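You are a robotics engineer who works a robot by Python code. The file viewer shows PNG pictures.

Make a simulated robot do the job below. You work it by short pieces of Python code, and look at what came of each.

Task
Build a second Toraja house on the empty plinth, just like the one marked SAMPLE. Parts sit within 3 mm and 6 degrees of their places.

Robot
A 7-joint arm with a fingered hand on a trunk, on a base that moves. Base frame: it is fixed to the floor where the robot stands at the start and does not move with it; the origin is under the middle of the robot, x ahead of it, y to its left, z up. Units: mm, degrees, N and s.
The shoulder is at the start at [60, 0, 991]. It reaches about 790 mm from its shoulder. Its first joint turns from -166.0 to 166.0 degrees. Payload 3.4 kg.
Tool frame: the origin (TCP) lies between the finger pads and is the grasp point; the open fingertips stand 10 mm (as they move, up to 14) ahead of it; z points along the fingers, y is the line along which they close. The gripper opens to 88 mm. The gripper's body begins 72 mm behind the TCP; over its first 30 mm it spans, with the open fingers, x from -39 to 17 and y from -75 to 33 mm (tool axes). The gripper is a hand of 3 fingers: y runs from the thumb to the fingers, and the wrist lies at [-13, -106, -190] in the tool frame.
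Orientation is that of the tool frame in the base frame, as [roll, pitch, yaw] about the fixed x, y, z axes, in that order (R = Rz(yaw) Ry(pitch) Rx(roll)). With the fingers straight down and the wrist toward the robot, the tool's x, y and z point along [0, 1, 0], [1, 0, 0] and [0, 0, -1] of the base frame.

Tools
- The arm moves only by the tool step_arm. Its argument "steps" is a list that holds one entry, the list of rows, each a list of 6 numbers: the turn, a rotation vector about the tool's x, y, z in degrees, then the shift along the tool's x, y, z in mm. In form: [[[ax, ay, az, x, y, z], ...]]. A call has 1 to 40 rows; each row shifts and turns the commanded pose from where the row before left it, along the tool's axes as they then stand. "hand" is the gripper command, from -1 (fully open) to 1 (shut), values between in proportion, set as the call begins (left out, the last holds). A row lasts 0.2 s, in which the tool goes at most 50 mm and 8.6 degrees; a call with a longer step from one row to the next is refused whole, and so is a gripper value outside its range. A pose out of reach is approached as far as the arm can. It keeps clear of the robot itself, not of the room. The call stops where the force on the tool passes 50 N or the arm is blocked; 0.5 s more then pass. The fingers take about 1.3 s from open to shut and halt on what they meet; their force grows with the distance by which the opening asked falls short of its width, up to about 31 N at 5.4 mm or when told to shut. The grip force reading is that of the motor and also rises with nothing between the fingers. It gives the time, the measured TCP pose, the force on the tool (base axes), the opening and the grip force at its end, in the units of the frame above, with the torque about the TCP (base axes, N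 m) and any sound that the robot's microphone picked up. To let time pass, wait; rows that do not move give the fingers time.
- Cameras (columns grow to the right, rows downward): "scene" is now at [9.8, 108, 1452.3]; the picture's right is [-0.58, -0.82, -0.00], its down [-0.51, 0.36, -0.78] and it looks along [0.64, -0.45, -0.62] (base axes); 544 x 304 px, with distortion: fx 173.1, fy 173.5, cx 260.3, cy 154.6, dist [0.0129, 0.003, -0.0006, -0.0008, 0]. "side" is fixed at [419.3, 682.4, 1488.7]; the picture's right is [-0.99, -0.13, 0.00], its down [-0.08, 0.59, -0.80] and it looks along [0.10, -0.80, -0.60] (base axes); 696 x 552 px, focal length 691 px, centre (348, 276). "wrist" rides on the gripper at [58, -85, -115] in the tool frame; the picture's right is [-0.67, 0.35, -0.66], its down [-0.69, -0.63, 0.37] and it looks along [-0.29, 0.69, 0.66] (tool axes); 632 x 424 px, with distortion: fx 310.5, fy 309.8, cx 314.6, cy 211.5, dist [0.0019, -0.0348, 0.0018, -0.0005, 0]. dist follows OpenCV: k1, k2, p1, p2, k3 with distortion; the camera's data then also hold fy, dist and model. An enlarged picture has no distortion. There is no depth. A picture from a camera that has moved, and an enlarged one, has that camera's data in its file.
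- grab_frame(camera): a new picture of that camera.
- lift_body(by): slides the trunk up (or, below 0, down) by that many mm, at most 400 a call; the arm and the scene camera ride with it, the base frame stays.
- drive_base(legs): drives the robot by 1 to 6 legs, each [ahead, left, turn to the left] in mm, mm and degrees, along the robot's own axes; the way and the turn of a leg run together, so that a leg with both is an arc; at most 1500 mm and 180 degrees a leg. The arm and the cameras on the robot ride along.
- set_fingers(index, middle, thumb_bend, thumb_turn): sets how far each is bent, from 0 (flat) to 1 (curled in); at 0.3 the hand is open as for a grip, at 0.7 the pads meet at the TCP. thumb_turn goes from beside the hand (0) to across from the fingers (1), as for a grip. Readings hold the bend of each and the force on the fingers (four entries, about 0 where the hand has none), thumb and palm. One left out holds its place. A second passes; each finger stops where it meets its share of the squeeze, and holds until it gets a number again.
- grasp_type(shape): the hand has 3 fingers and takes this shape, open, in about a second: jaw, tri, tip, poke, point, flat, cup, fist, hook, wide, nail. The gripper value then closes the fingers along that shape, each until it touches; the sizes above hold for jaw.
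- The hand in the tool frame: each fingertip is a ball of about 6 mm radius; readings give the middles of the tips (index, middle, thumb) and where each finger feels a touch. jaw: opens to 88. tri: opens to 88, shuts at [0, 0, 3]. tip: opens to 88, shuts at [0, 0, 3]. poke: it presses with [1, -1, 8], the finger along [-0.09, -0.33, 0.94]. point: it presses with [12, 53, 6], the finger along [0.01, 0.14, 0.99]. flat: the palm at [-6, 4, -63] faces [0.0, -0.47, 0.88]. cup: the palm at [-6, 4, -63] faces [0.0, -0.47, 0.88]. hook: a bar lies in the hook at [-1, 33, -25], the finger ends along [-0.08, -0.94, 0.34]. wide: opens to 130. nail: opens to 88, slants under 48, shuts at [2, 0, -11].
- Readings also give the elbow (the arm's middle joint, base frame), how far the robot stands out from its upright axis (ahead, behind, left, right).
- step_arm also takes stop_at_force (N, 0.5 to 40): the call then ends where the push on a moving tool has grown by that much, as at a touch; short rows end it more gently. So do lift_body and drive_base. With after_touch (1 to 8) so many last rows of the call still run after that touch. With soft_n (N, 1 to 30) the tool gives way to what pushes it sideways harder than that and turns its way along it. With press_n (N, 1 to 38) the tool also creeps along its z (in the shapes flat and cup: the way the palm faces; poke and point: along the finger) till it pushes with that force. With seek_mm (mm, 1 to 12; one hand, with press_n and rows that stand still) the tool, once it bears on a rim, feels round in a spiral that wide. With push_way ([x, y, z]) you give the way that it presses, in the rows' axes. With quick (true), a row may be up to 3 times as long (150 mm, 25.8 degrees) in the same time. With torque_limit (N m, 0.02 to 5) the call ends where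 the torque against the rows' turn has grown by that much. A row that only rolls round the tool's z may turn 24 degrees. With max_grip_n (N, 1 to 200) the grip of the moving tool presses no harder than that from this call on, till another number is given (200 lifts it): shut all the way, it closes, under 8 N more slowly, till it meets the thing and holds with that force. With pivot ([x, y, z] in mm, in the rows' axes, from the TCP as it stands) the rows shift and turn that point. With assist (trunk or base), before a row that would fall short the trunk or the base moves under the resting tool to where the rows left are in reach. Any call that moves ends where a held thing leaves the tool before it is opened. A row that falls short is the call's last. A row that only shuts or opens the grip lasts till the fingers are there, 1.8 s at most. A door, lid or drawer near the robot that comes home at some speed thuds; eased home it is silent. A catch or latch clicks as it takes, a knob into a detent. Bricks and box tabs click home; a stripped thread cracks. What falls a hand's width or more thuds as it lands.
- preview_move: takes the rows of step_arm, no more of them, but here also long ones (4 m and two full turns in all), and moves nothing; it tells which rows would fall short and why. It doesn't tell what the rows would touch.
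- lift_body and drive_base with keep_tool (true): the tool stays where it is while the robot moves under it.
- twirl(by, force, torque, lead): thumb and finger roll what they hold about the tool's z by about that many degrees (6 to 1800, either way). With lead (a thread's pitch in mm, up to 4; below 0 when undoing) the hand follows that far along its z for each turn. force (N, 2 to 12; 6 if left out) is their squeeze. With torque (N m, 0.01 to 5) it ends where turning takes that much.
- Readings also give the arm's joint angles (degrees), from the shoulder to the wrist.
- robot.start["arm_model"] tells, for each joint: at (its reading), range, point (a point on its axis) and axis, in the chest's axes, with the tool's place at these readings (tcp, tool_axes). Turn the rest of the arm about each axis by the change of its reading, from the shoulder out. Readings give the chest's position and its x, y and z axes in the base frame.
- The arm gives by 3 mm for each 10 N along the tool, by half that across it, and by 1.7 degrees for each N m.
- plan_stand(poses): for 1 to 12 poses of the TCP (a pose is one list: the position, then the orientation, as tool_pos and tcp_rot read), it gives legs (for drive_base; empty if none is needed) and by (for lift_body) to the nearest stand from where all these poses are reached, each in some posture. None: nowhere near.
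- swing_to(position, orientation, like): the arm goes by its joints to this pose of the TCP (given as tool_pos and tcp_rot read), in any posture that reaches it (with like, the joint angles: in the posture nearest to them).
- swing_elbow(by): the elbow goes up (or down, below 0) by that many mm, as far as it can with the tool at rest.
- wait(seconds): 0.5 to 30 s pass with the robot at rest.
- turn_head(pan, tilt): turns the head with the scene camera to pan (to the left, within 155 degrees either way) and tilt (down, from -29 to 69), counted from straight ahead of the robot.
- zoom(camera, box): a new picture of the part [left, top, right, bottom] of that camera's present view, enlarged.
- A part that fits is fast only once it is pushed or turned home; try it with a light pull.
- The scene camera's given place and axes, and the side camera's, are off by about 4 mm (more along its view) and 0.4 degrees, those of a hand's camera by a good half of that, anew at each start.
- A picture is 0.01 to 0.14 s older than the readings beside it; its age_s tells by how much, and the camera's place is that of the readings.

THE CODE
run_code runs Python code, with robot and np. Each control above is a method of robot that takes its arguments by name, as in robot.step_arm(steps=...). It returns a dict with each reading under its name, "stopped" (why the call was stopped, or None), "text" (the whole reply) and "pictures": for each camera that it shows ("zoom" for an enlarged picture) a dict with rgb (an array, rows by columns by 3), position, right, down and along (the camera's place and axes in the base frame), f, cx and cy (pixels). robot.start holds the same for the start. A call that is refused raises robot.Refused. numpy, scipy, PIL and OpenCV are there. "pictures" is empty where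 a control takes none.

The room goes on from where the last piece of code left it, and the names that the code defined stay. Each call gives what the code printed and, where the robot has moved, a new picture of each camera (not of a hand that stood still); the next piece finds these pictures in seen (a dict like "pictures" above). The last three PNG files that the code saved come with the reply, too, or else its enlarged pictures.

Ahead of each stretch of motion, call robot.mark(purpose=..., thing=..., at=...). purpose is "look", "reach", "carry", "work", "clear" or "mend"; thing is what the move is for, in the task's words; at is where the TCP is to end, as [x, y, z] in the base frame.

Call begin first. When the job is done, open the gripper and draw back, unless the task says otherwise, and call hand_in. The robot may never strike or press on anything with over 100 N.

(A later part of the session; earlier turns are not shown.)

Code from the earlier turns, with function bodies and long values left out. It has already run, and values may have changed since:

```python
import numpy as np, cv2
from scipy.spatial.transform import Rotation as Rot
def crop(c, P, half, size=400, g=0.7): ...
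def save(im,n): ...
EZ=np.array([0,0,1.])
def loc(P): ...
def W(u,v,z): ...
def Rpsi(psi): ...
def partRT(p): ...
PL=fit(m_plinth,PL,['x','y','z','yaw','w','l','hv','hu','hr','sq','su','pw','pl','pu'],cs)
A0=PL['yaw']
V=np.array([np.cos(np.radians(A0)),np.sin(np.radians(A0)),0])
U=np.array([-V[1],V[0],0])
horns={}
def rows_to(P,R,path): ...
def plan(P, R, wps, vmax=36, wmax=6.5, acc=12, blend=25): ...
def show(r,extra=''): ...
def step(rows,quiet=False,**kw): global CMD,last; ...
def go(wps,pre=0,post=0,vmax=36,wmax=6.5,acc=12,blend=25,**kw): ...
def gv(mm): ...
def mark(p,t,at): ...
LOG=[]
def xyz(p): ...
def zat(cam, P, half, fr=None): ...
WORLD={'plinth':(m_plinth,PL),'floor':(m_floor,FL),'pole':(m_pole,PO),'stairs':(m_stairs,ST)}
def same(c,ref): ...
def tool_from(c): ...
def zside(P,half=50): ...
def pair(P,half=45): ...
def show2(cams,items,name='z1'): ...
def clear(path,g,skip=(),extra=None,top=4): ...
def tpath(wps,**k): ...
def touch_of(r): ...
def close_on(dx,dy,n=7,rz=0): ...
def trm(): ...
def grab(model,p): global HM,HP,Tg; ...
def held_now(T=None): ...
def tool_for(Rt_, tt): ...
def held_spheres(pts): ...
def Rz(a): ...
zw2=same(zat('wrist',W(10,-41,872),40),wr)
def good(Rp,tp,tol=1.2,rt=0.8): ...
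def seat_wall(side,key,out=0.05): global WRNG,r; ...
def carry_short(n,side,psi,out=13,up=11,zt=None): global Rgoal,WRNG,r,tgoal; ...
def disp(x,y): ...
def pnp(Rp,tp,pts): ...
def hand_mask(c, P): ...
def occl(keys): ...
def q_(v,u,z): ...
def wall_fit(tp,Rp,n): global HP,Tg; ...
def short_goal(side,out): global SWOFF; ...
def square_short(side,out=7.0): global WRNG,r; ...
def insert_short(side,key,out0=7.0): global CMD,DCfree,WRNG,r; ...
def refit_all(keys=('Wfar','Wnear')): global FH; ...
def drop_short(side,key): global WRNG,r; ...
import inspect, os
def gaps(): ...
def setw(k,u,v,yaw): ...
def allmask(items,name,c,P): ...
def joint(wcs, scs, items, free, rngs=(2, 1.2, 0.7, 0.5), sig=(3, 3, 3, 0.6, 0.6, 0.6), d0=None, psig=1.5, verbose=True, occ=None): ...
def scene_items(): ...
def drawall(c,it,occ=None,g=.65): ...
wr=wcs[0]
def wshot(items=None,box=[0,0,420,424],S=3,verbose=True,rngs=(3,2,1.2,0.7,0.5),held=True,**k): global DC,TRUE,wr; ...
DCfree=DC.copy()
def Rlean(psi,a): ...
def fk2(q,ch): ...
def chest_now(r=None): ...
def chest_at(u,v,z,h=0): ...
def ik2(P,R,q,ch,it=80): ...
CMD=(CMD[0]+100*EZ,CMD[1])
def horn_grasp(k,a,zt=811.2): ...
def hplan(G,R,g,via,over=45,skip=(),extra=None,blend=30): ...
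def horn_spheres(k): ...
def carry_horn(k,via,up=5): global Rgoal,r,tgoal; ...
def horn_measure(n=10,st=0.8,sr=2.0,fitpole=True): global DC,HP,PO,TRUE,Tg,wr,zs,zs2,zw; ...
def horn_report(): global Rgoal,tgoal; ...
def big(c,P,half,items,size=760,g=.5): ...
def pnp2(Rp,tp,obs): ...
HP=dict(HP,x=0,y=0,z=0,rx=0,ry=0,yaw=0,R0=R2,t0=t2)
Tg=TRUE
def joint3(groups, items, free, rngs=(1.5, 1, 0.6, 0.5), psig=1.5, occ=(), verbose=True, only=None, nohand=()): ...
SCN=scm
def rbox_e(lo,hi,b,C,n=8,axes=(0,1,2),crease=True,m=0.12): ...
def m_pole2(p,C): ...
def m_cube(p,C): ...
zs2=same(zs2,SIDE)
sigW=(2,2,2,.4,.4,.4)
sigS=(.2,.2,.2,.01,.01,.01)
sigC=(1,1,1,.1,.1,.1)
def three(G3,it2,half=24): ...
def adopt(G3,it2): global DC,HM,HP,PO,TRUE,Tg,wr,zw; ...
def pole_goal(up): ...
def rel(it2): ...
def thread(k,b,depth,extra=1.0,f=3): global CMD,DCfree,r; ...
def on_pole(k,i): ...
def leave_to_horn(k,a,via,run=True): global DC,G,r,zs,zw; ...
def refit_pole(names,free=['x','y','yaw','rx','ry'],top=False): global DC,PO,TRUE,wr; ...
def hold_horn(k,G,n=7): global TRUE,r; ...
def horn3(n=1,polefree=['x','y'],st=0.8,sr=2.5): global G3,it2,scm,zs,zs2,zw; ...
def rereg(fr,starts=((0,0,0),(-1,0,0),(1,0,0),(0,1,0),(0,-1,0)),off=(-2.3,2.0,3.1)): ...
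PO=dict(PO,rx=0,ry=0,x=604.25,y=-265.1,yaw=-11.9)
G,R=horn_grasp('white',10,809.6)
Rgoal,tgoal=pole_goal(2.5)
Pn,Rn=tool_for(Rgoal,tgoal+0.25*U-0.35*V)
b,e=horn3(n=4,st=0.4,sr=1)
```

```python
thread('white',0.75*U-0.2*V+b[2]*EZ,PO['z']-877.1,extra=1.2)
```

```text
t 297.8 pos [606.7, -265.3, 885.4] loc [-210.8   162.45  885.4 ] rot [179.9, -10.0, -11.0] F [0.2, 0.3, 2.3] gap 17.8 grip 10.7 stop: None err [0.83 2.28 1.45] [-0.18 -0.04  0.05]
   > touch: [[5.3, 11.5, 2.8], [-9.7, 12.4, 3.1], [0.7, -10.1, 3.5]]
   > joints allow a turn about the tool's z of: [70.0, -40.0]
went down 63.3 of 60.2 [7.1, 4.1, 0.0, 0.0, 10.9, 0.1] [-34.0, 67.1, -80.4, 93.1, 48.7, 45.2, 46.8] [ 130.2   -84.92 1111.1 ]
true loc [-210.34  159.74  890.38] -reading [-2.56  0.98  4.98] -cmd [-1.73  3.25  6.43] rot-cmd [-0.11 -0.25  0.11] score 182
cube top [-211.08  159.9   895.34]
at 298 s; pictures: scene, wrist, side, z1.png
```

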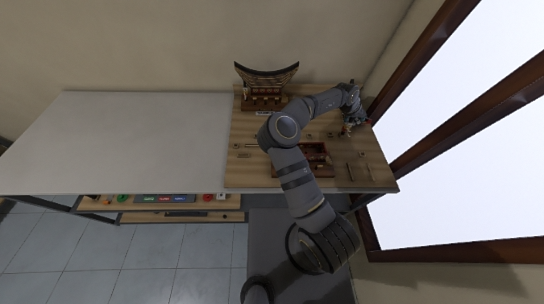

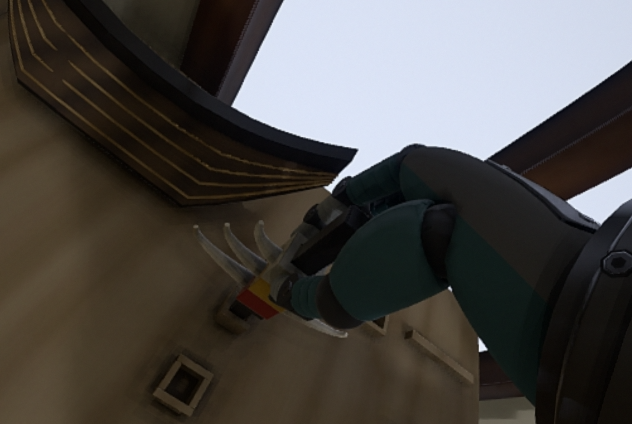

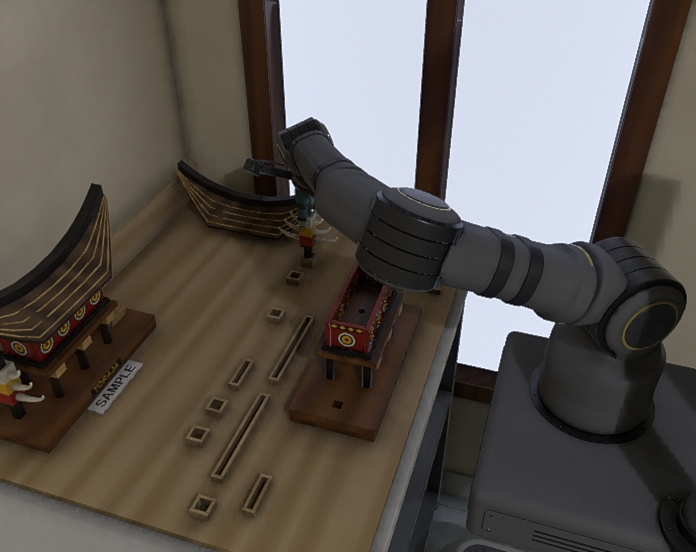

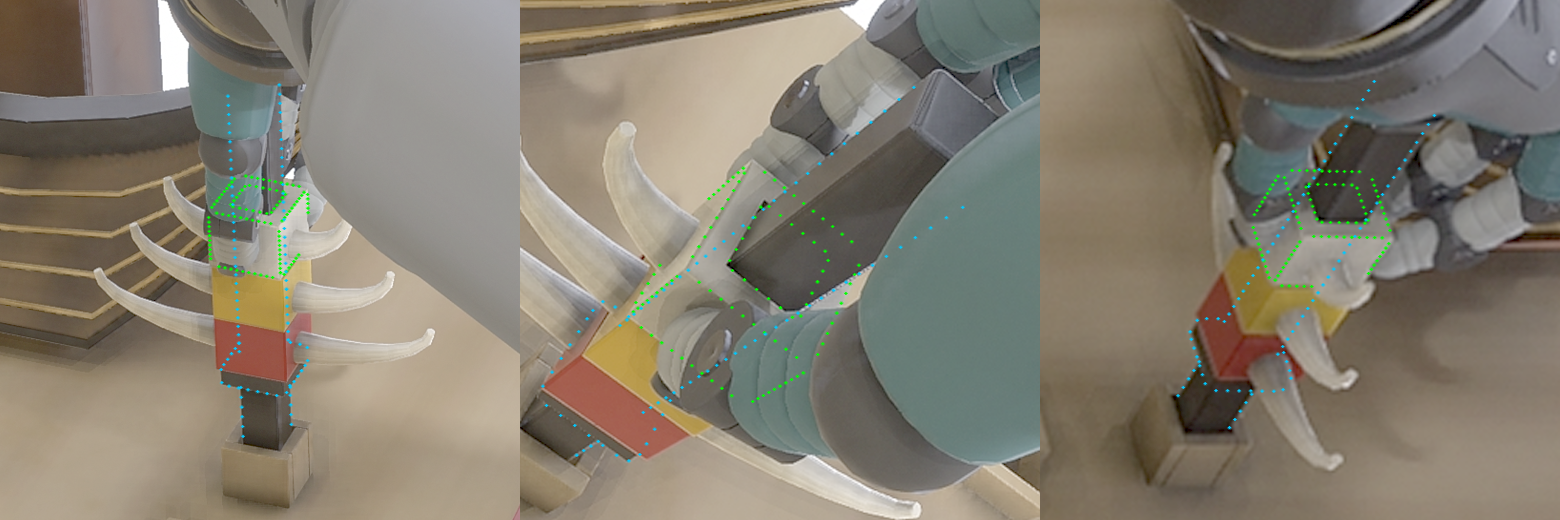

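```python
on_pole('white',2); DC=DCfree.copy()
R=Rpsi(PO['yaw']-90); G=np.array([PO['x'],PO['y'],926.5])-R@np.array([-2.3,0.6,0]); Gc=G-DC+np.array([0,0,0.8])
wps=[(CMD[0]+16*EZ,CMD[1]),(Gc,R)]
c=clear(tpath(wps,blend=10),31); rows=[[0.]*6]+rows_to(*CMD,plan(*CMD,wps,blend=10,wmax=5,acc=8)); print(len(rows),robot.preview_move(steps=[rows])['text'].split('\n')[0])
if c>2:
    mark('reach','pole',Gc); r=step(rows,hand=gv(31)); print(r['fingertips'],r['joint angles'])
    OCC=['house','Wfar','Wnear','Wright','Wleft','plinth','held','pole','red','yellow','white']
    wshot(); zs=zside(xyz(PO)-70*EZ,70); zw=same(zat('wrist',xyz(PO)-35*EZ,45),wr); scm=same(zat('scene',xyz(PO)-60*EZ,60),SCN)
    fr={'pole':['x','y','yaw'],'red':['x','y','z','yaw'],'yellow':['x','y','z','yaw'],'white':['x','y','z','yaw']}
    G3,it2,_=joint3([([wr,zw],sigW),([zs],sigS),([scm],sigC)],scene_items(),fr,rngs=(1.5,1.0,0.7,0.5),occ=OCC,psig=1.0)
    wr,zw=G3[0]; TRUE=tool_from(wr); DC=TRUE[0]-CMD[0]
    for k in fr: WORLD[k]=it2[k]
    PO=it2['pole'][1]; print('pole in tool',TRUE[1].T@(xyz(PO)-10*EZ-TRUE[0]),loc(TRUE[0]))
    save(np.hstack([drawall(crop(c_,xyz(PO)-55*EZ,h_,560,1.0),it2,occ=OCC,g=.5) for c_,h_ in ((zs,70),(wr,55))]),'z1')
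```

```text
clear: white 3.7 (0/6 s14), pole 9.0 (0/6 s14), whitehorn 9.3 (0/6 s14), yellow 11.3 (0/6 s29)
8 every row is in reach
t 300.7 pos [609.1, -266.4, 924.2] loc [-211.41  165.01  924.2 ] rot [-179.8, 0.0, -11.7] F [0.3, 0.1, 0.1] gap 29.6 grip 0.0 stop: None err [0.73 1.92 2.09] [ 0.2  -0.04  0.2 ]
   > joints allow a turn about the tool's z of: [50.0, -160.0]
[[5.1, 21.3, 3.1], [-9.0, 21.1, 3.1], [0.1, -22.2, 3.4]] [-28.2, 67.8, -83.2, 78.8, 40.1, 61.6, 48.8]
joint n 321 score 232 med 0.102 cam [ 1.74 -1.09 -0.11 -0.12 -0.41  0.01] sd [0.07 0.06 0.08 0.02 0.01 0.02]
true loc [-211.09  162.37  928.17] -reading [-2.53  0.83  3.97] -cmd [-1.8   2.74  6.06] rot-cmd [ 0.5  -0.33  0.26] score 232
joint3 n 1457 score 1040 med 0.098 cams [[-1.5, 1.44, 0.13, 0.23, 0.29, 0.06], [0.2, 0.16, -0.13, 0.01, -0.01, -0.0], [-0.34, -0.56, 0.18, 0.0, -0.0, 0.11]]
    pole x=604.33(0.03) y=-265.05(0.04) yaw=-12.33(0.27) [(0, 55), (1, 41), (2, 44)]
    red x=604.26(0.03) y=-265.34(0.03) z=858.79(0.04) yaw=-12.22(0.12) [(0, 96), (1, 55), (2, 49)]
    yellow x=604.15(0.03) y=-264.95(0.04) z=876.97(0.05) yaw=-11.56(0.12) [(0, 90), (1, 55), (2, 48)]
    white x=604.08(0.03) y=-264.55(0.04) z=895.06(0.04) yaw=-12.59(0.08) [(0, 139), (1, 86), (2, 85)]
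pole in tool [-2.17  0.56  2.5 ] [-210.48  162.25  927.19]
at 301 s; pictures: scene, wrist, side, z1.png
```

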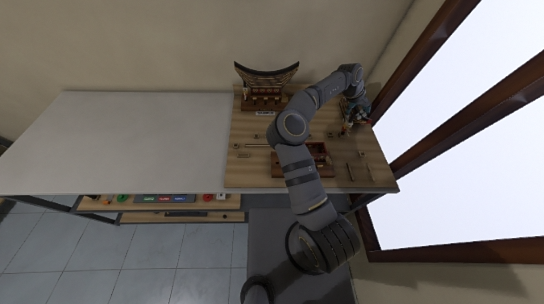

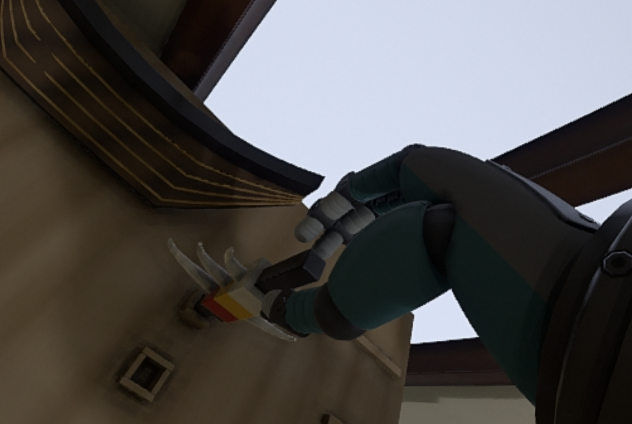

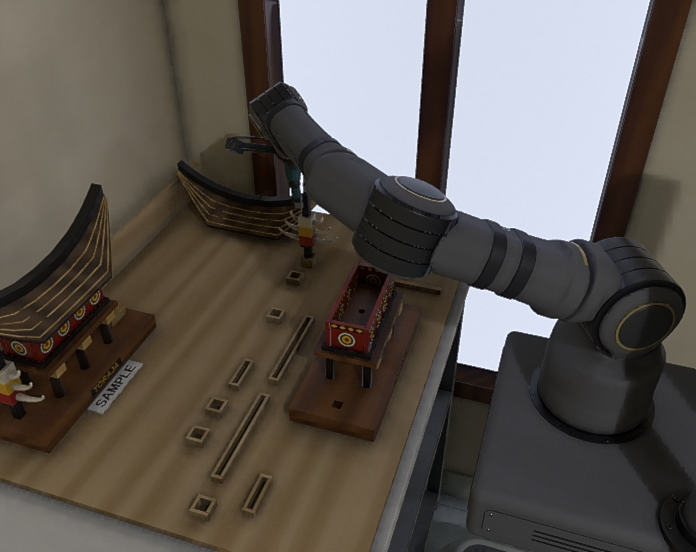

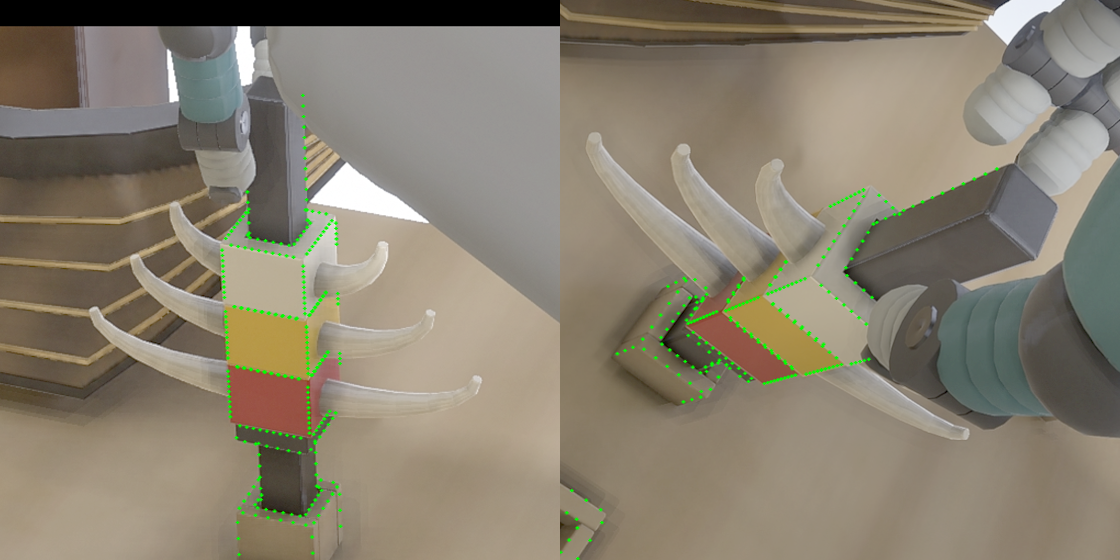

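```python
def m_poleh(p,C):
    E,S=m_pole2(p,C); z0=-p['cz']
    S=S+[('b',(-10.6,-10.6,z0+.3),(10.6,10.6,z0+53.5)),('b',(-48,-4,z0+5),(48,4,z0+14))]
    E=E+[e for e in rbox_e((-10.9,-10.9,z0),(10.9,10.9,z0+54),0.4,C,18,axes=(2,),crease=False,m=.04)] if p.get('cubes') else E
    return E,S
r=close_on(0,0,7); tc=touch_of(r)
okg=tc and tc[2] is not None and tc[0] is not None and tc[1] is not None and 5<r['finger_gap']<12
if okg:
    Rq,tq=partRT(PO); HORNREL={k:(Rq.T@partRT(WORLD[k][1])[0],Rq.T@(xyz(WORLD[k][1])-tq)) for k in('red','yellow','white')}
    for k in ('pole','red','yellow','white'): WORLD.pop(k)
    grab(m_poleh,dict(PO,L=138.9,hid=1,bot=True))
    HOLEP=W(101.58,0,PL['z']); Rgoal=Rz(A0); tgoal=HOLEP+EZ*138.9
    Pn,Rn=tool_for(Rgoal,tgoal+8*EZ); P=CMD[0]; zt=Pn[2]+14
    def at(u,v,z): return np.r_[(W(u,v,0)-DC)[:2],z]
    wps=[(P+42*EZ,CMD[1]),(at(-150,160,zt),None),(at(40,135,zt),None),(at(114,85,zt),None),(at(108,10,zt-3),Rn),(Pn,Rn)]
    sp=held_spheres([(0,0,z,8) for z in(-132,-118,-104)]+[(i*7,j*7,z,5) for i in(-1,1) for j in(-1,1) for z in(-90,-70,-45)]+[(s*x,0,z,5) for s in(-1,1) for x,z in((52,-75),(40,-82),(25,-84),(40,-58),(28,-42))])
    c=clear(tpath(wps,blend=20),12,skip=('table','stpole'),extra=sp,top=6)
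    rows=rows_to(*CMD,plan(*CMD,wps,blend=20,vmax=30,wmax=5,acc=6)); pv=robot.preview_move(steps=[rows])['text'].split('\n')[0]; print(len(rows),pv)
    pp=np.array([p for p,_ in plan(*CMD,wps,blend=20,vmax=30,wmax=5,acc=6)]); print([ (loc(p)-loc(P)).round(1).tolist() for p in pp[:6]])
zs=zside(xyz(PO)-70*EZ,70); zw=same(zat('wrist',xyz(PO)-35*EZ,45),wr); show2([zs,zw],[(m_pole2,PO)])
```

```text
t 302.4 pos [609.4, -266.4, 924.2] loc [-211.35  165.31  924.2 ] rot [-179.8, 0.0, -11.7] F [1.2, 0.3, -0.2] gap 9.5 grip 5.6 stop: None err [1.03 1.92 2.09] [ 0.2  -0.04  0.2 ]
   > mean force: [-0.06, 0.14, 0.27]
   > touch: [[0.5, 7.8, 3.0], [-8.8, 6.9, 2.8], [-0.8, -3.8, 1.2]]
   > joints allow a turn about the tool's z of: [50.0, -160.0]
[[5.5, 9.6, 3.1], [-10.3, 10.2, 3.0], [0.0, -8.9, 1.8]] [3.0, 2.3, 0.0, 0.1, 4.5, 0.0]
clear: plinth 6.9 (57/58 s65), house 12.6 (57/58 s74), Wleft 20.1 (57/58 s75), Wfar 23.6 (42/58 s80), B2 25.3 (57/58 s68), Wnear 26.6 (57/58 s69)
21 every row is in reach
[[-0.0, -0.0, 3.7], [-0.0, -0.0, 12.8], [0.6, -0.0, 27.2], [12.6, -0.5, 42.0], [37.7, -1.4, 45.4], [66.2, -3.3, 47.2]]
at 302 s; pictures: scene, wrist, side, z1.png
```

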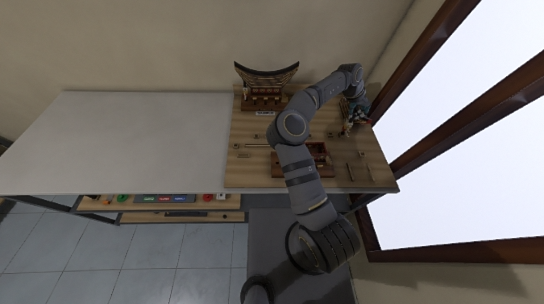

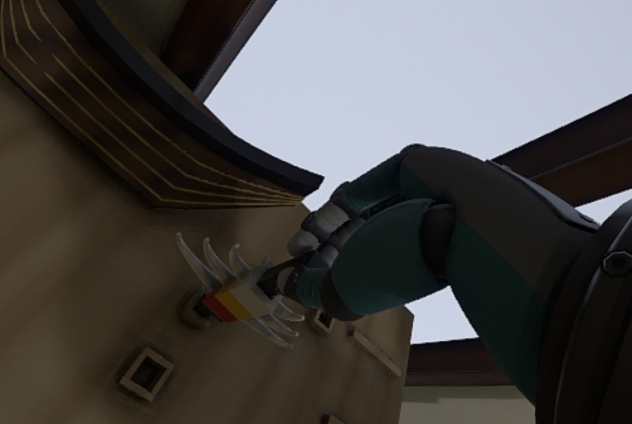

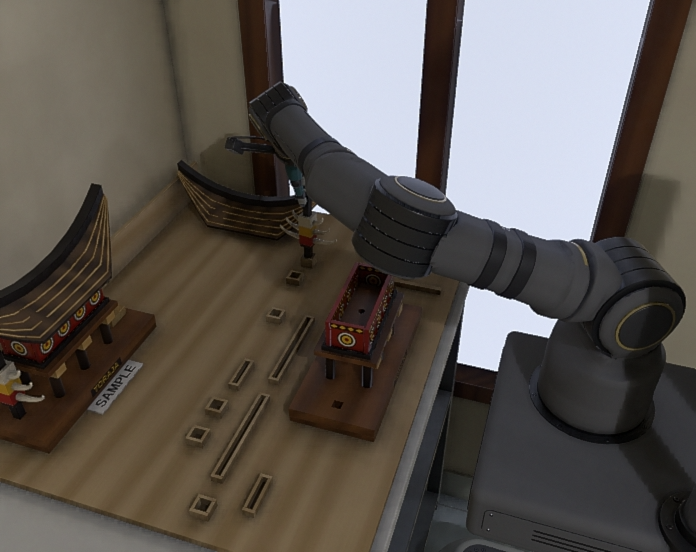

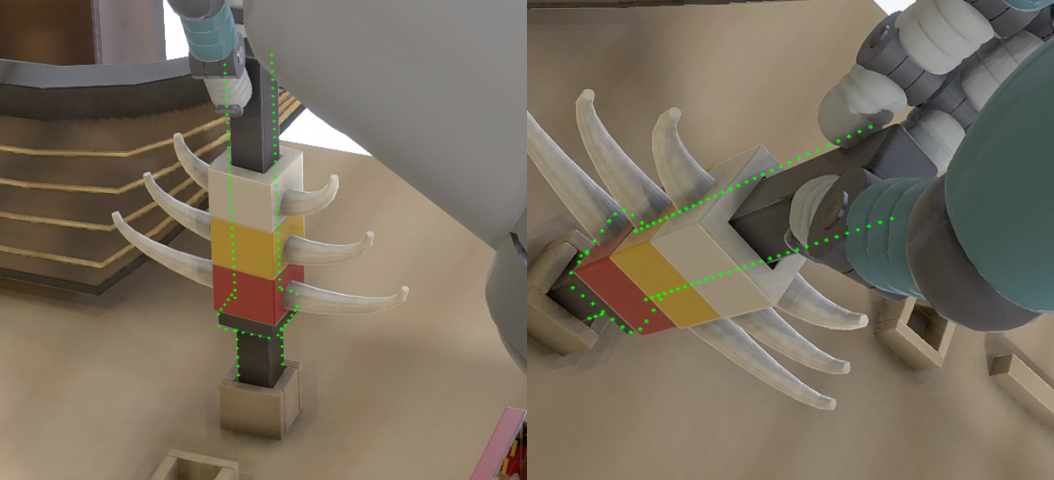

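```python
seen_=set()
for l in LOG:
    if l.get('shape')=='tip':
        k=round(l['finger_gap'])
        if k not in seen_: seen_.add(k); print(l['t'],l['finger_gap'],l['fingertips'],l['bend'],l['finger forces'],touch_of(l))
Rp,tp=held_now()
best=None
for yw in(-18,-14,-10,-6):
    it=scene_items(); it['held']=(m_poleh,dict(HP,R0=Rp@Rz(yw),t0=tp-2*V,x=0,y=0,z=0,rx=0,ry=0,yaw=0,cubes=True,bot=False,hid=18))
    o=joint3([([wr,zw],(.2,.2,.2,.02,.02,.02)),([zs],sigS)],it,{'held':['x','y','rx','ry','yaw']},rngs=(2,1.2,0.7,0.5),occ=OCC,psig=3,verbose=False)
    if best is None or o[2]>best[2]: best=o
h=best[1]['held'][1]; R_,t_=partRT(h); print(loc(t_),np.degrees(Rot.from_matrix(R_@Rz(A0).T).as_rotvec()),loc(t_-138.9*R_[:,2]))
show2([zs,zw],[(m_poleh,h)])
```

```text
50.6 26.7 [[1.1, 20.1, 4.5], [-7.1, -3.5, -39.9], [1.3, -21.4, 2.0]] [0.57, 0.93, 0.57, 1.0] [0.7, 0.0, 0.1, 0.1, 2.0, 0.0] [[-3.6, 21.1, 9.9], None, [-3.7, -23.1, 8.6]]
51.5 10.7 [[1.3, 10.7, 3.9], [-7.1, -3.5, -39.9], [-0.7, -12.7, 3.3]] [0.65, 0.93, 0.64, 1.0] [1.2, 0.0, 0.0, 0.1, 1.2, 0.0] [[-0.1, 6.8, 3.8], None, [0.1, -8.2, 3.7]]
55.5 10.3 [[1.0, 9.0, 3.0], [-7.4, -3.1, -47.1], [-0.4, -12.4, 2.2]] [0.67, 0.99, 0.65, 1.0] [4.0, 0.0, 0.0, 0.0, 4.1, 0.0] [[1.3, 5.2, 3.0], None, [-0.2, -7.9, 2.5]]
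58.1 12.1 [[1.1, 9.9, 3.1], [-6.6, -2.1, -47.9], [-0.1, -11.8, 2.5]] [0.67, 0.99, 0.64, 1.0] [4.3, 0.1, 0.1, 0.0, 4.1, 0.1] [[0.4, 5.8, 2.5], None, [0.4, -7.9, 2.3]]
62.4 31.9 [[0.1, 21.9, 2.6], [-5.9, -3.0, -40.0], [0.0, -22.4, 1.9]] [0.55, 0.93, 0.55, 1.0] [0.0, 0.0, 0.0, 0.0, 0.0, 0.0] None
64.3 9.1 [[1.4, 9.6, 4.7], [-6.4, -2.8, -45.4], [0.3, -13.2, 1.7]] [0.66, 0.97, 0.64, 1.0] [4.8, 0.1, 0.0, 0.0, 4.7, 0.0] [[-0.6, 5.2, 3.7], None, [-0.6, -8.3, 2.3]]
74.0 30.4 [[0.4, 22.5, 4.0], [-8.4, -4.8, -39.7], [0.3, -23.1, 2.1]] [0.54, 0.93, 0.56, 1.0] [0.1, 0.2, 0.0, 0.0, 0.0, 0.0] None
90.0 7.5 [[1.1, 10.6, 3.7], [-7.0, -2.5, -45.5], [0.5, -12.4, 2.9]] [0.64, 0.98, 0.66, 1.0] [3.2, 0.0, 0.0, 0.0, 3.2, 0.0] [[-0.3, 7.1, 4.4], None, [-0.5, -7.3, 3.2]]
96.4 28.7 [[0.8, 22.2, 4.2], [-6.6, -3.8, -39.6], [0.4, -22.1, 3.2]] [0.55, 0.93, 0.57, 1.0] [0.0, 0.0, 0.0, 0.0, 0.0, 0.0] None
98.1 3.9 [[2.1, 9.0, 3.7], [-7.2, -2.5, -45.6], [-0.1, -11.6, 2.9]] [0.65, 0.97, 0.67, 1.0] [6.4, 0.1, 0.1, 0.0, 6.5, 0.0] [[0.6, 5.7, 4.0], None, [0.1, -8.1, 4.0]]
103.9 2.3 [[0.6, 9.7, 3.9], [-6.6, -2.6, -47.7], [1.1, -12.4, 2.5]] [0.64, 1.0, 0.68, 1.0] [6.9, 0.0, 0.0, 0.1, 6.4, 0.1] [[1.3, 5.7, 3.6], None, [0.4, -7.8, 3.1]]
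[-211.    158.3   934.69] [-0.33 -0.76 -6.71] [-211.54  160.23  795.8 ]
at 302 s; pictures: z1.png
```

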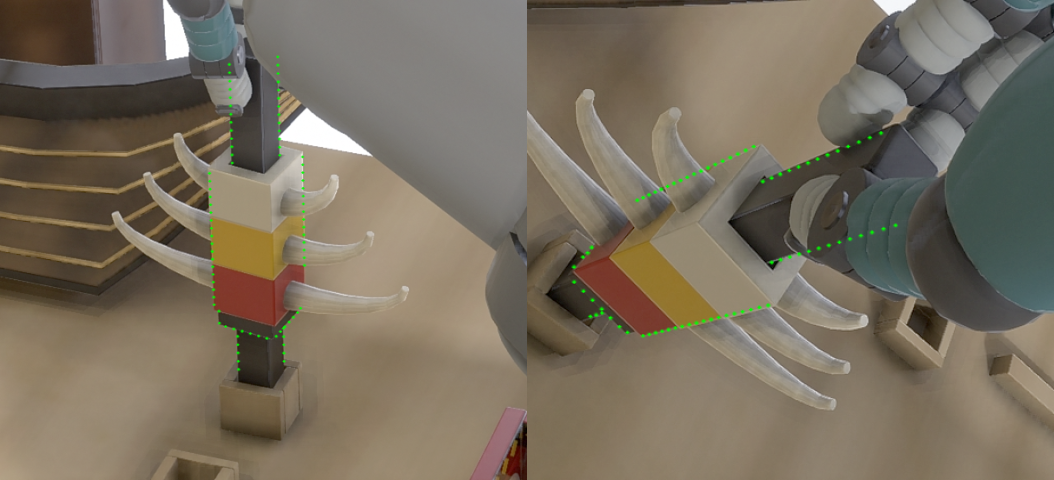

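```python
R=Rpsi(A0-6-90); Pt=W(-211.3,160.2,951.5)-R@np.array([0.7,-1.0,0])-DC
mark('mend','pole',Pt-25*EZ)
r=go([(CMD[0]+10*EZ,CMD[1]),(Pt,R)],pre=1,blend=6,acc=8,hand=gv(28))
r=robot.grasp_type(shape='tip'); last=r; show(r); print(r['fingertips'])
Rq=Rz(A0-6.7); tq=W(-211.4,160.2,934.69)
PO=dict(PO,x=tq[0],y=tq[1],yaw=A0-6.7,rx=0,ry=0); WORLD['pole']=(m_pole2,PO)
for i,k in enumerate(('red','yellow','white')): on_pole(k,i); WORLD[k][1]['z']=(858.9,877.0,895.0)[i]
def look_pole():
    global wr,zw,zs,scm,TRUE,DC,PO,G3,it2
    wshot(); zs=zside(xyz(PO)-70*EZ,70); zw=same(zat('wrist',xyz(PO)-35*EZ,45),wr); scm=same(zat('scene',xyz(PO)-60*EZ,60),SCN)
    fr={'pole':['x','y','yaw'],'red':['x','y','z','yaw'],'yellow':['x','y','z','yaw'],'white':['x','y','z','yaw']}
    it=scene_items(); it['pole']=(m_pole2,dict(PO,top=True))
    G3,it2,_=joint3([([wr,zw],sigW),([zs],sigS),([scm],sigC)],it,fr,rngs=(2,1.5,1.0,0.7,0.5),occ=OCC,psig=2.0)
    wr,zw=G3[0]; TRUE=tool_from(wr); DC=TRUE[0]-CMD[0]
    for k in fr: WORLD[k]=it2[k]
    PO=dict(it2['pole'][1],top=False); WORLD['pole']=(m_pole2,PO); print('pole in tool',TRUE[1].T@(xyz(PO)-10*EZ-TRUE[0]),loc(TRUE[0]),'yaw',PO['yaw']-A0)
    save(np.hstack([drawall(crop(c_,xyz(PO)-55*EZ,h_,560,1.0),it2,occ=OCC,g=.5) for c_,h_ in ((zs,70),(wr,55))]),'z1')
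look_pole()
```

```text
t 305.1 pos [606.6, -268.1, 948.8] loc [-213.56  162.89  948.8 ] rot [-180.0, 0.0, -17.1] F [0.5, -0.1, 0.7] gap 28.2 grip 0.0 stop: None err [1.36 1.37 2.38] [ 0.   -0.    0.15]
   > joints allow a turn about the tool's z of: [40.0, -160.0]
t 306.0 pos [606.5, -268.0, 948.7] loc [-213.48  162.78  948.7 ] rot [-179.9, 0.0, -17.1] F [0.1, 0.8, 0.0] gap 80.9 grip 0.1 stop: None 
[[0.7, 47.2, 3.2], [-7.2, -4.0, -36.7], [0.0, -48.8, 2.5]]
joint n 355 score 244 med 0.106 cam [ 0.99 -1.31  0.8  -0.19 -0.28 -0.03] sd [0.08 0.05 0.08 0.01 0.01 0.01]
true loc [-213.31  159.46  951.53] -reading [-3.22  0.82  2.83] -cmd [-1.96  2.29  5.11] rot-cmd [ 0.38 -0.21  0.14] score 244
joint3 n 1483 score 1068 med 0.092 cams [[-0.98, 1.92, -0.34, 0.32, 0.24, 0.17], [0.15, 0.16, -0.12, 0.01, -0.0, 0.01], [0.15, -0.35, 0.66, 0.01, -0.02, 0.11]]
    pole x=604.50(0.03) y=-265.12(0.03) yaw=-16.45(0.22) [(0, 96), (1, 58), (2, 49)]
    red x=604.40(0.03) y=-265.48(0.03) z=858.85(0.04) yaw=-16.64(0.11) [(0, 82), (1, 54), (2, 43)]
    yellow x=604.35(0.03) y=-265.02(0.03) z=876.78(0.04) yaw=-17.65(0.12) [(0, 94), (1, 51), (2, 50)]
    white x=604.24(0.03) y=-264.40(0.03) z=895.28(0.03) yaw=-17.56(0.08) [(0, 176), (1, 87), (2, 87)]
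pole in tool [ 0.88 -1.39 26.28] [-212.34  159.16  950.96] yaw -5.200628790374704
at 315 s; pictures: scene, wrist, side, z1.png
```

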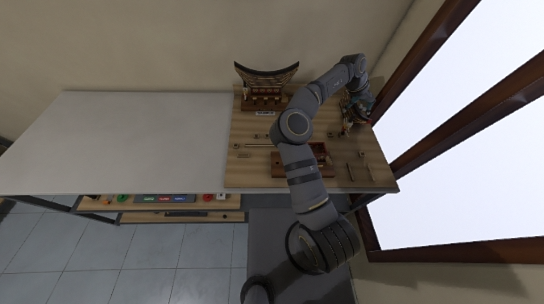

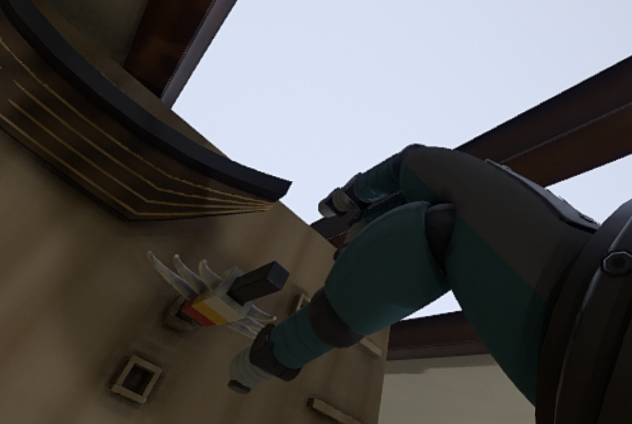

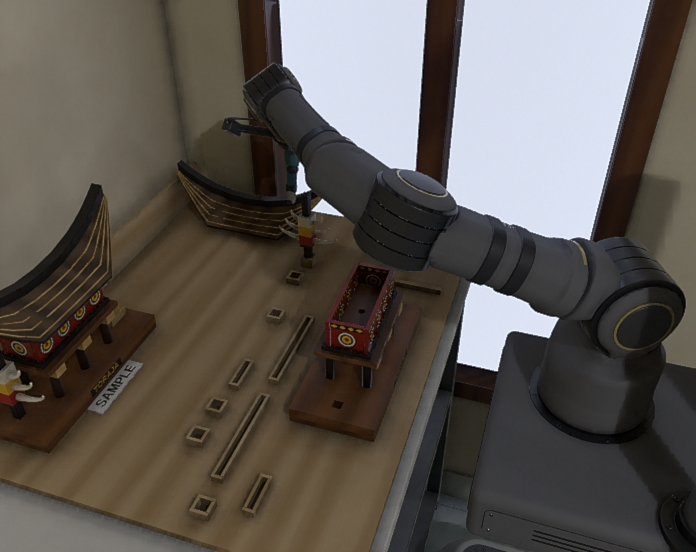

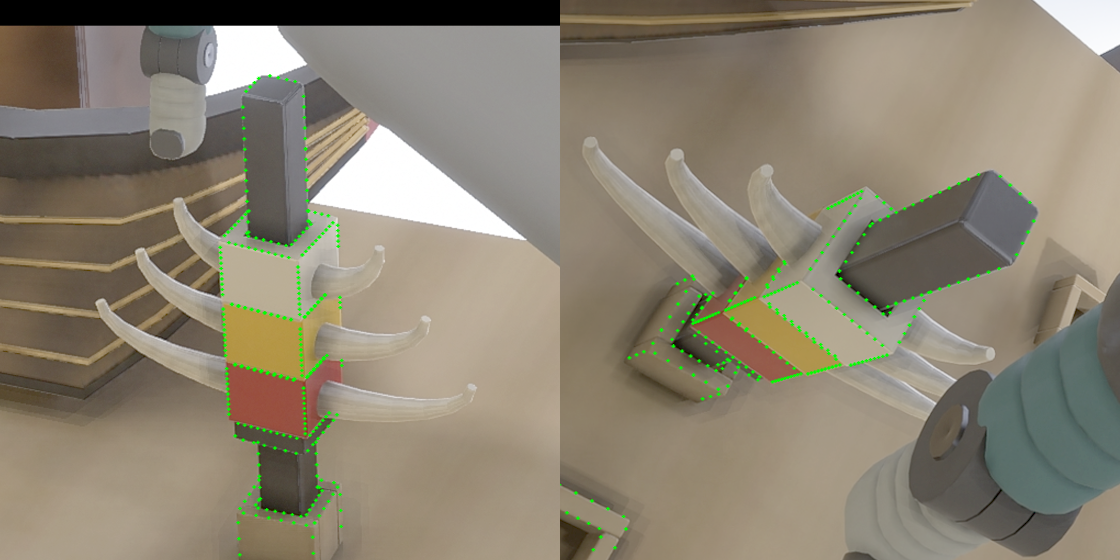

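```python
mark('mend','pole',CMD[0]-25*EZ)
r=go([(CMD[0]+CMD[1]@np.array([0.2,0.2,25.0]),CMD[1])],acc=7,hand=gv(30),post=1)
r=close_on(0,0,7); tc=touch_of(r)
wshot(verbose=False); zs=zside(xyz(PO)-70*EZ,70); zw=same(zat('wrist',xyz(PO)-35*EZ,45),wr); show2([zs,zw],[(m_pole2,PO),WORLD['white'],WORLD['red']])
```

```text
t 316.9 pos [607.3, -268.8, 923.1] loc [-214.11  163.72  923.1 ] rot [-179.9, 0.0, -17.1] F [0.1, -0.2, -0.5] gap 30.6 grip 0.0 stop: None err [1.93 0.92 1.68] [ 0.1  -0.03  0.15]
   > joints allow a turn about the tool's z of: [40.0, -160.0]
t 318.6 pos [607.3, -268.8, 923.0] loc [-214.11  163.72  923.  ] rot [-179.9, 0.0, -17.1] F [0.1, -0.1, -0.5] gap 11.5 grip 6.8 stop: None err [1.93 0.92 1.58] [ 0.1  -0.03  0.15]
   > mean force: [0.18, 0.18, -0.1]
   > touch: [[0.7, 3.9, 3.4], -, [-0.4, -8.0, 2.5]]
   > joints allow a turn about the tool's z of: [40.0, -160.0]
[[1.5, 7.5, 3.2], [-8.1, -2.8, -43.5], [0.3, -12.3, 1.7]] [5.4, 0.0, 0.1, 0.1, 5.3, 0.1]
true loc [-212.71  160.28  926.08] -reading [-3.1   2.04  3.08] -cmd [-1.17  2.96  4.67] rot-cmd [-0.05 -0.11  0.16] score 249
at 319 s; pictures: scene, wrist, side, z1.png
```

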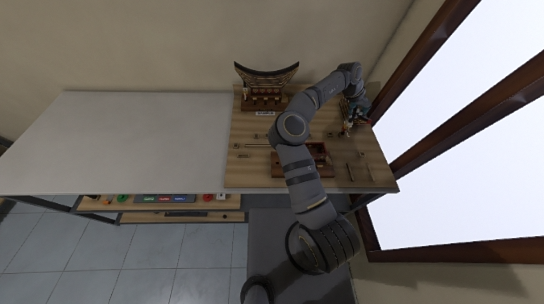

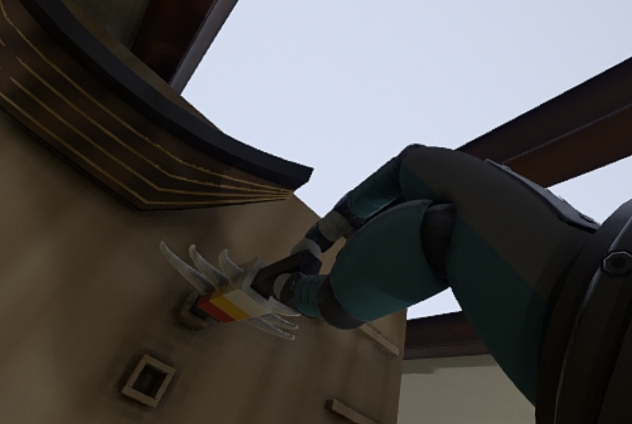

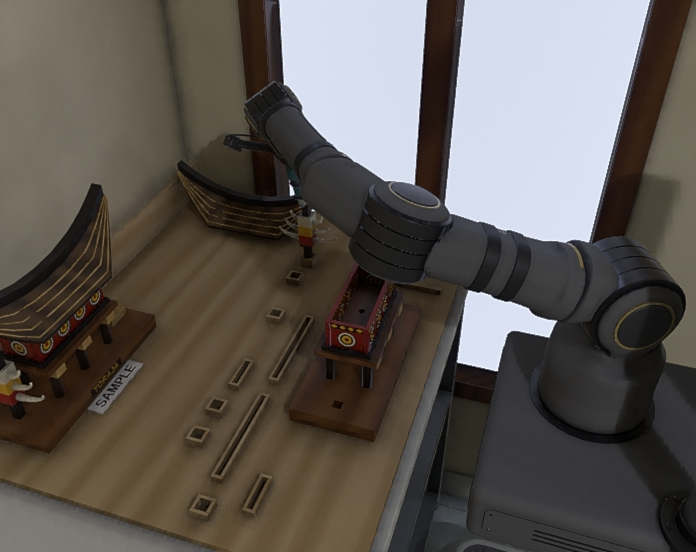

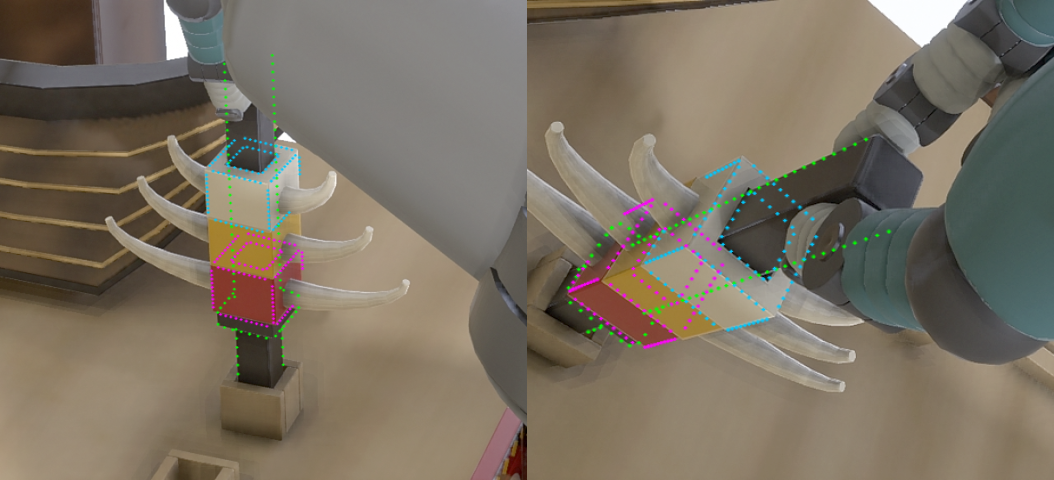

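```python
Rq,tq=partRT(PO); HORNREL={k:(Rq.T@partRT(WORLD[k][1])[0],Rq.T@(xyz(WORLD[k][1])-tq)) for k in('red','yellow','white')}
for k in ('pole','red','yellow','white'): WORLD.pop(k)
grab(m_poleh,dict(PO,L=138.9,hid=1,bot=True))
Rgoal=Rz(A0); tgoal=HOLEP+EZ*138.9
Pn,Rn=tool_for(Rgoal,tgoal+8*EZ+1.5*U); P=CMD[0]; zt=Pn[2]+14
wps=[(P+44*EZ,CMD[1]),(at(-150,160,zt),None),(at(40,135,zt),None),(at(116,85,zt),None),(at(110,10,zt-3),Rn),(Pn,Rn)]
sp=held_spheres([(0,0,z,8) for z in(-132,-118,-104)]+[(i*7,j*7,z,5) for i in(-1,1) for j in(-1,1) for z in(-90,-70,-45)]+[(s*x,0,z,5) for s in(-1,1) for x,z in((52,-75),(40,-82),(25,-84),(40,-58),(28,-42))])
c=clear(tpath(wps,blend=20),12,skip=('table','stpole'),extra=sp,top=6)
rows=rows_to(*CMD,plan(*CMD,wps,blend=20,vmax=28,wmax=5,acc=5)); pv=robot.preview_move(steps=[rows])['text'].split('\n')[0]; print(len(rows),pv)
def pole_measure(n=10,sr=2.0):
    global HP,Tg,zs,zw,scm,wr,TRUE,DC,G3,it2,zw2,zs2
    wshot(verbose=False); Rp,tp=held_now(); ft=tp-125*Rp[:,2]
    zs=zside(ft+10*EZ,45); zs2=zside(tp-55*EZ,50); zw=same(zat('wrist',ft+15*EZ,40),wr); scm=same(zat('scene',ft+30*EZ,60),SCN)
    rs_=np.random.RandomState(3); cand=[]; grip=tp-11*Rp[:,2]
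    for i in range(n):
        Rd=Rot.from_rotvec(np.radians(rs_.randn(3)*sr*(i>0)*np.array([1,1,.7]))).as_matrix(); h=dict(HP,R0=Rd@Rp,t0=grip+Rd@(tp-grip),x=0,y=0,z=0,rx=0,ry=0,yaw=0,cubes=True)
        o=joint3([([wr,zw],(.01,)*3+(.001,)*3),([zs,zs2],(.01,)*3+(.001,)*3)],{'held':(m_poleh,h)},{'held':['x','y','z','rx','ry','yaw']},rngs=(3,2,1.2,0.7) if n>2 else (1.2,0.7),psig=2,verbose=False); cand.append((o[2],o[1]['held'][1]))
    cand.sort(key=lambda a:-a[0]); print('scores',[int(c[0]) for c in cand])
    it=scene_items(); it['held']=(m_poleh,cand[0][1])
    G3,it2,_=joint3([([wr,zw],sigW),([zs,zs2],sigS),([scm],(2,2,2,.2,.2,.2))],it,{'held':['x','y','z','rx','ry','yaw']},rngs=(1.0,0.7,0.5,0.4),occ=OCC,psig=1.5)
    wr,zw=G3[0]; TRUE=tool_from(wr); DC=TRUE[0]-CMD[0]; HP=it2['held'][1]; Tg=TRUE
    Rp,tp=partRT(HP); ft=tp-138.9*Rp[:,2]; d=ft-HOLEP; e=np.degrees(Rot.from_matrix(Rp@Rz(A0).T).as_rotvec())
    print('foot - hole: u %.2f v %.2f z %.2f | rot u %.2f v %.2f z %.2f'%(d@U,d@V,d[2],e@U,e@V,e[2]),last['finger forces'])
    save(np.hstack([big(c,ft+8*EZ,30,[it2['held'],WORLD['plinth']],size=520)[1] for c in (G3[1][0],G3[0][1],G3[2][0])]),'z1'); return d,e
if c>4 and 'every row' in pv:
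    mark('carry','pole',Pn-21*EZ); r=step(rows); print(r['fingertips'],r['joint angles'],loc(np.array(r['elbow'])))
    d,e=pole_measure()
```

```text
clear: plinth 6.9 (58/59 s65), house 14.4 (58/59 s74), Wleft 21.8 (58/59 s76), Wfar 25.4 (58/59 s76), B2 27.0 (58/59 s68), Wnear 28.0 (58/59 s70)
22 every row is in reach
t 323.5 pos [507.8, 70.6, 955.5] loc [ 99.36  -0.07 955.5 ] rot [180.0, 0.0, -11.8] F [0.4, -0.2, -1.2] gap 11.0 grip 6.9 stop: None err [-1.82  0.98  0.62] [0.   0.   0.25]
   > touch: [[0.4, 4.2, 4.0], -, [-0.3, -7.7, 2.1]]
   > joints allow a turn about the tool's z of: [100.0, -20.0]
[[1.5, 7.5, 3.2], [-6.9, -2.1, -48.2], [0.3, -12.3, 1.7]] [-99.9, 72.5, -105.0, 114.5, 32.6, 84.2, 72.4] [ 271.08 -312.67 1102.1 ]
true loc [100.32  -1.93 959.83] -reading [-1.63  1.31  4.33] -cmd [-3.45  2.29  4.95] rot-cmd [-0.14 -0.07  0.34] score 756
scores [202, 202, 202, 173, 162, 146, 134, 127, 122, 95]
joint3 n 3330 score 2224 med 0.134 cams [[-0.06, 0.13, 0.07, 0.02, 0.0, 0.01], [-0.09, 0.02, 0.55, -0.01, 0.0, 0.0], [-2.58, 0.28, 0.08, -0.01, 0.14, -0.02]]
    held x=0.58(0.03) y=0.85(0.04) z=0.15(0.05) rx=-0.26(0.03) ry=1.15(0.02) yaw=1.24(0.12) [(0, 142), (1, 132), (2, 68)]
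foot - hole: u 0.47 v -1.54 z 8.44 | rot u -0.09 v -0.32 z 1.36 [5.2, 0.0, 0.1, 0.0, 5.2, 0.1]
at 324 s; pictures: scene, wrist, side, z1.png
```

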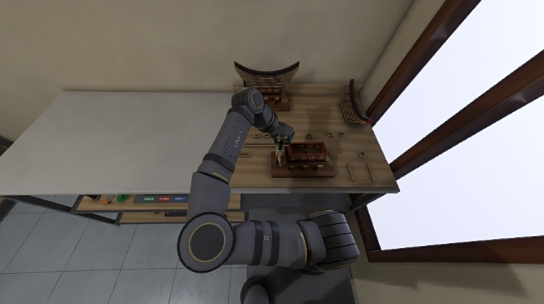

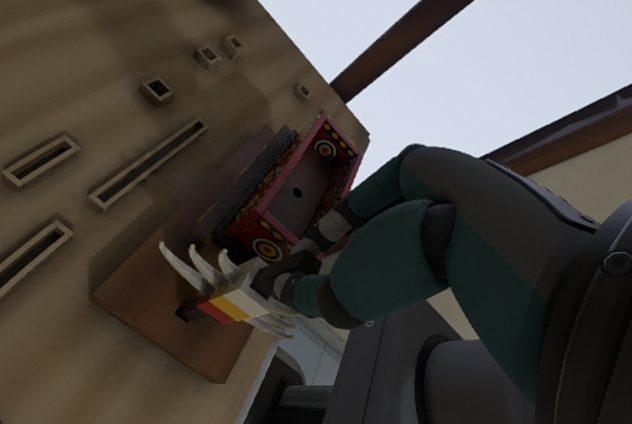

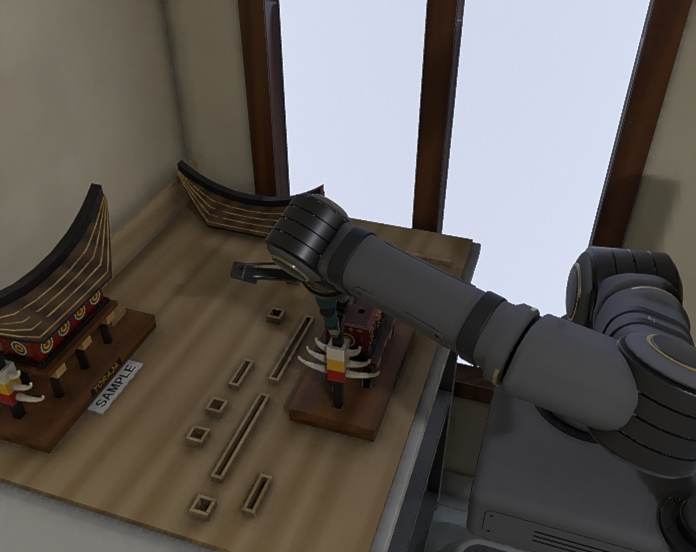

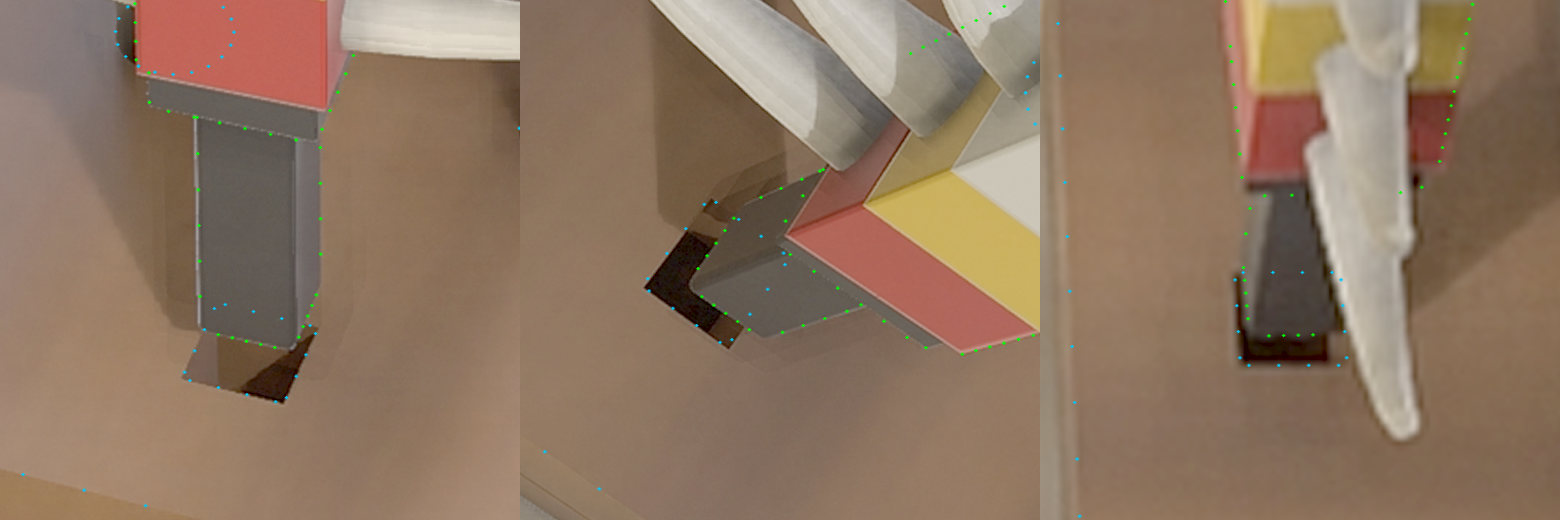

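```python
Pn,Rn=tool_for(Rgoal,tgoal+2.2*EZ)
r=go([(Pn,Rn)],vmax=5,acc=4,wmax=2.5); d,e=pole_measure(n=2,sr=0.3)
```

```text
t 324.7 pos [510.4, 68.2, 950.6] loc [ 97.51   2.94 950.6 ] rot [-179.7, -0.1, -13.0] F [0.5, -0.2, -0.5] gap 11.6 grip 7.6 stop: None err [-0.65  0.08  1.96] [-0.06 -0.19  0.41]
   > touch: [[0.3, 5.1, 3.0], -, [0.9, -7.1, 2.2]]
   > joints allow a turn about the tool's z of: [100.0, -30.0]
true loc [ 98.95   0.27 953.46] -reading [-2.35  1.93  2.86] -cmd [-3.    2.01  4.82] rot-cmd [-0.13 -0.21  0.43] score 761
scores [154, 124]
joint3 n 3195 score 2144 med 0.133 cams [[-0.06, 0.06, 0.04, 0.01, 0.01, 0.0], [-0.01, 0.01, 0.52, -0.01, -0.0, -0.0], [-2.12, 0.25, 0.25, -0.01, 0.11, -0.03]]
    held x=0.23(0.03) y=-1.37(0.04) z=-0.05(0.05) rx=2.46(0.03) ry=-0.20(0.02) yaw=-3.13(0.12) [(0, 145), (1, 133), (2, 67)]
foot - hole: u 4.49 v 1.85 z 2.29 | rot u -0.39 v 2.51 z -3.04 [5.6, 0.1, 0.1, 0.0, 5.4, 0.0]
at 325 s; pictures: scene, wrist, side, z1.png
```

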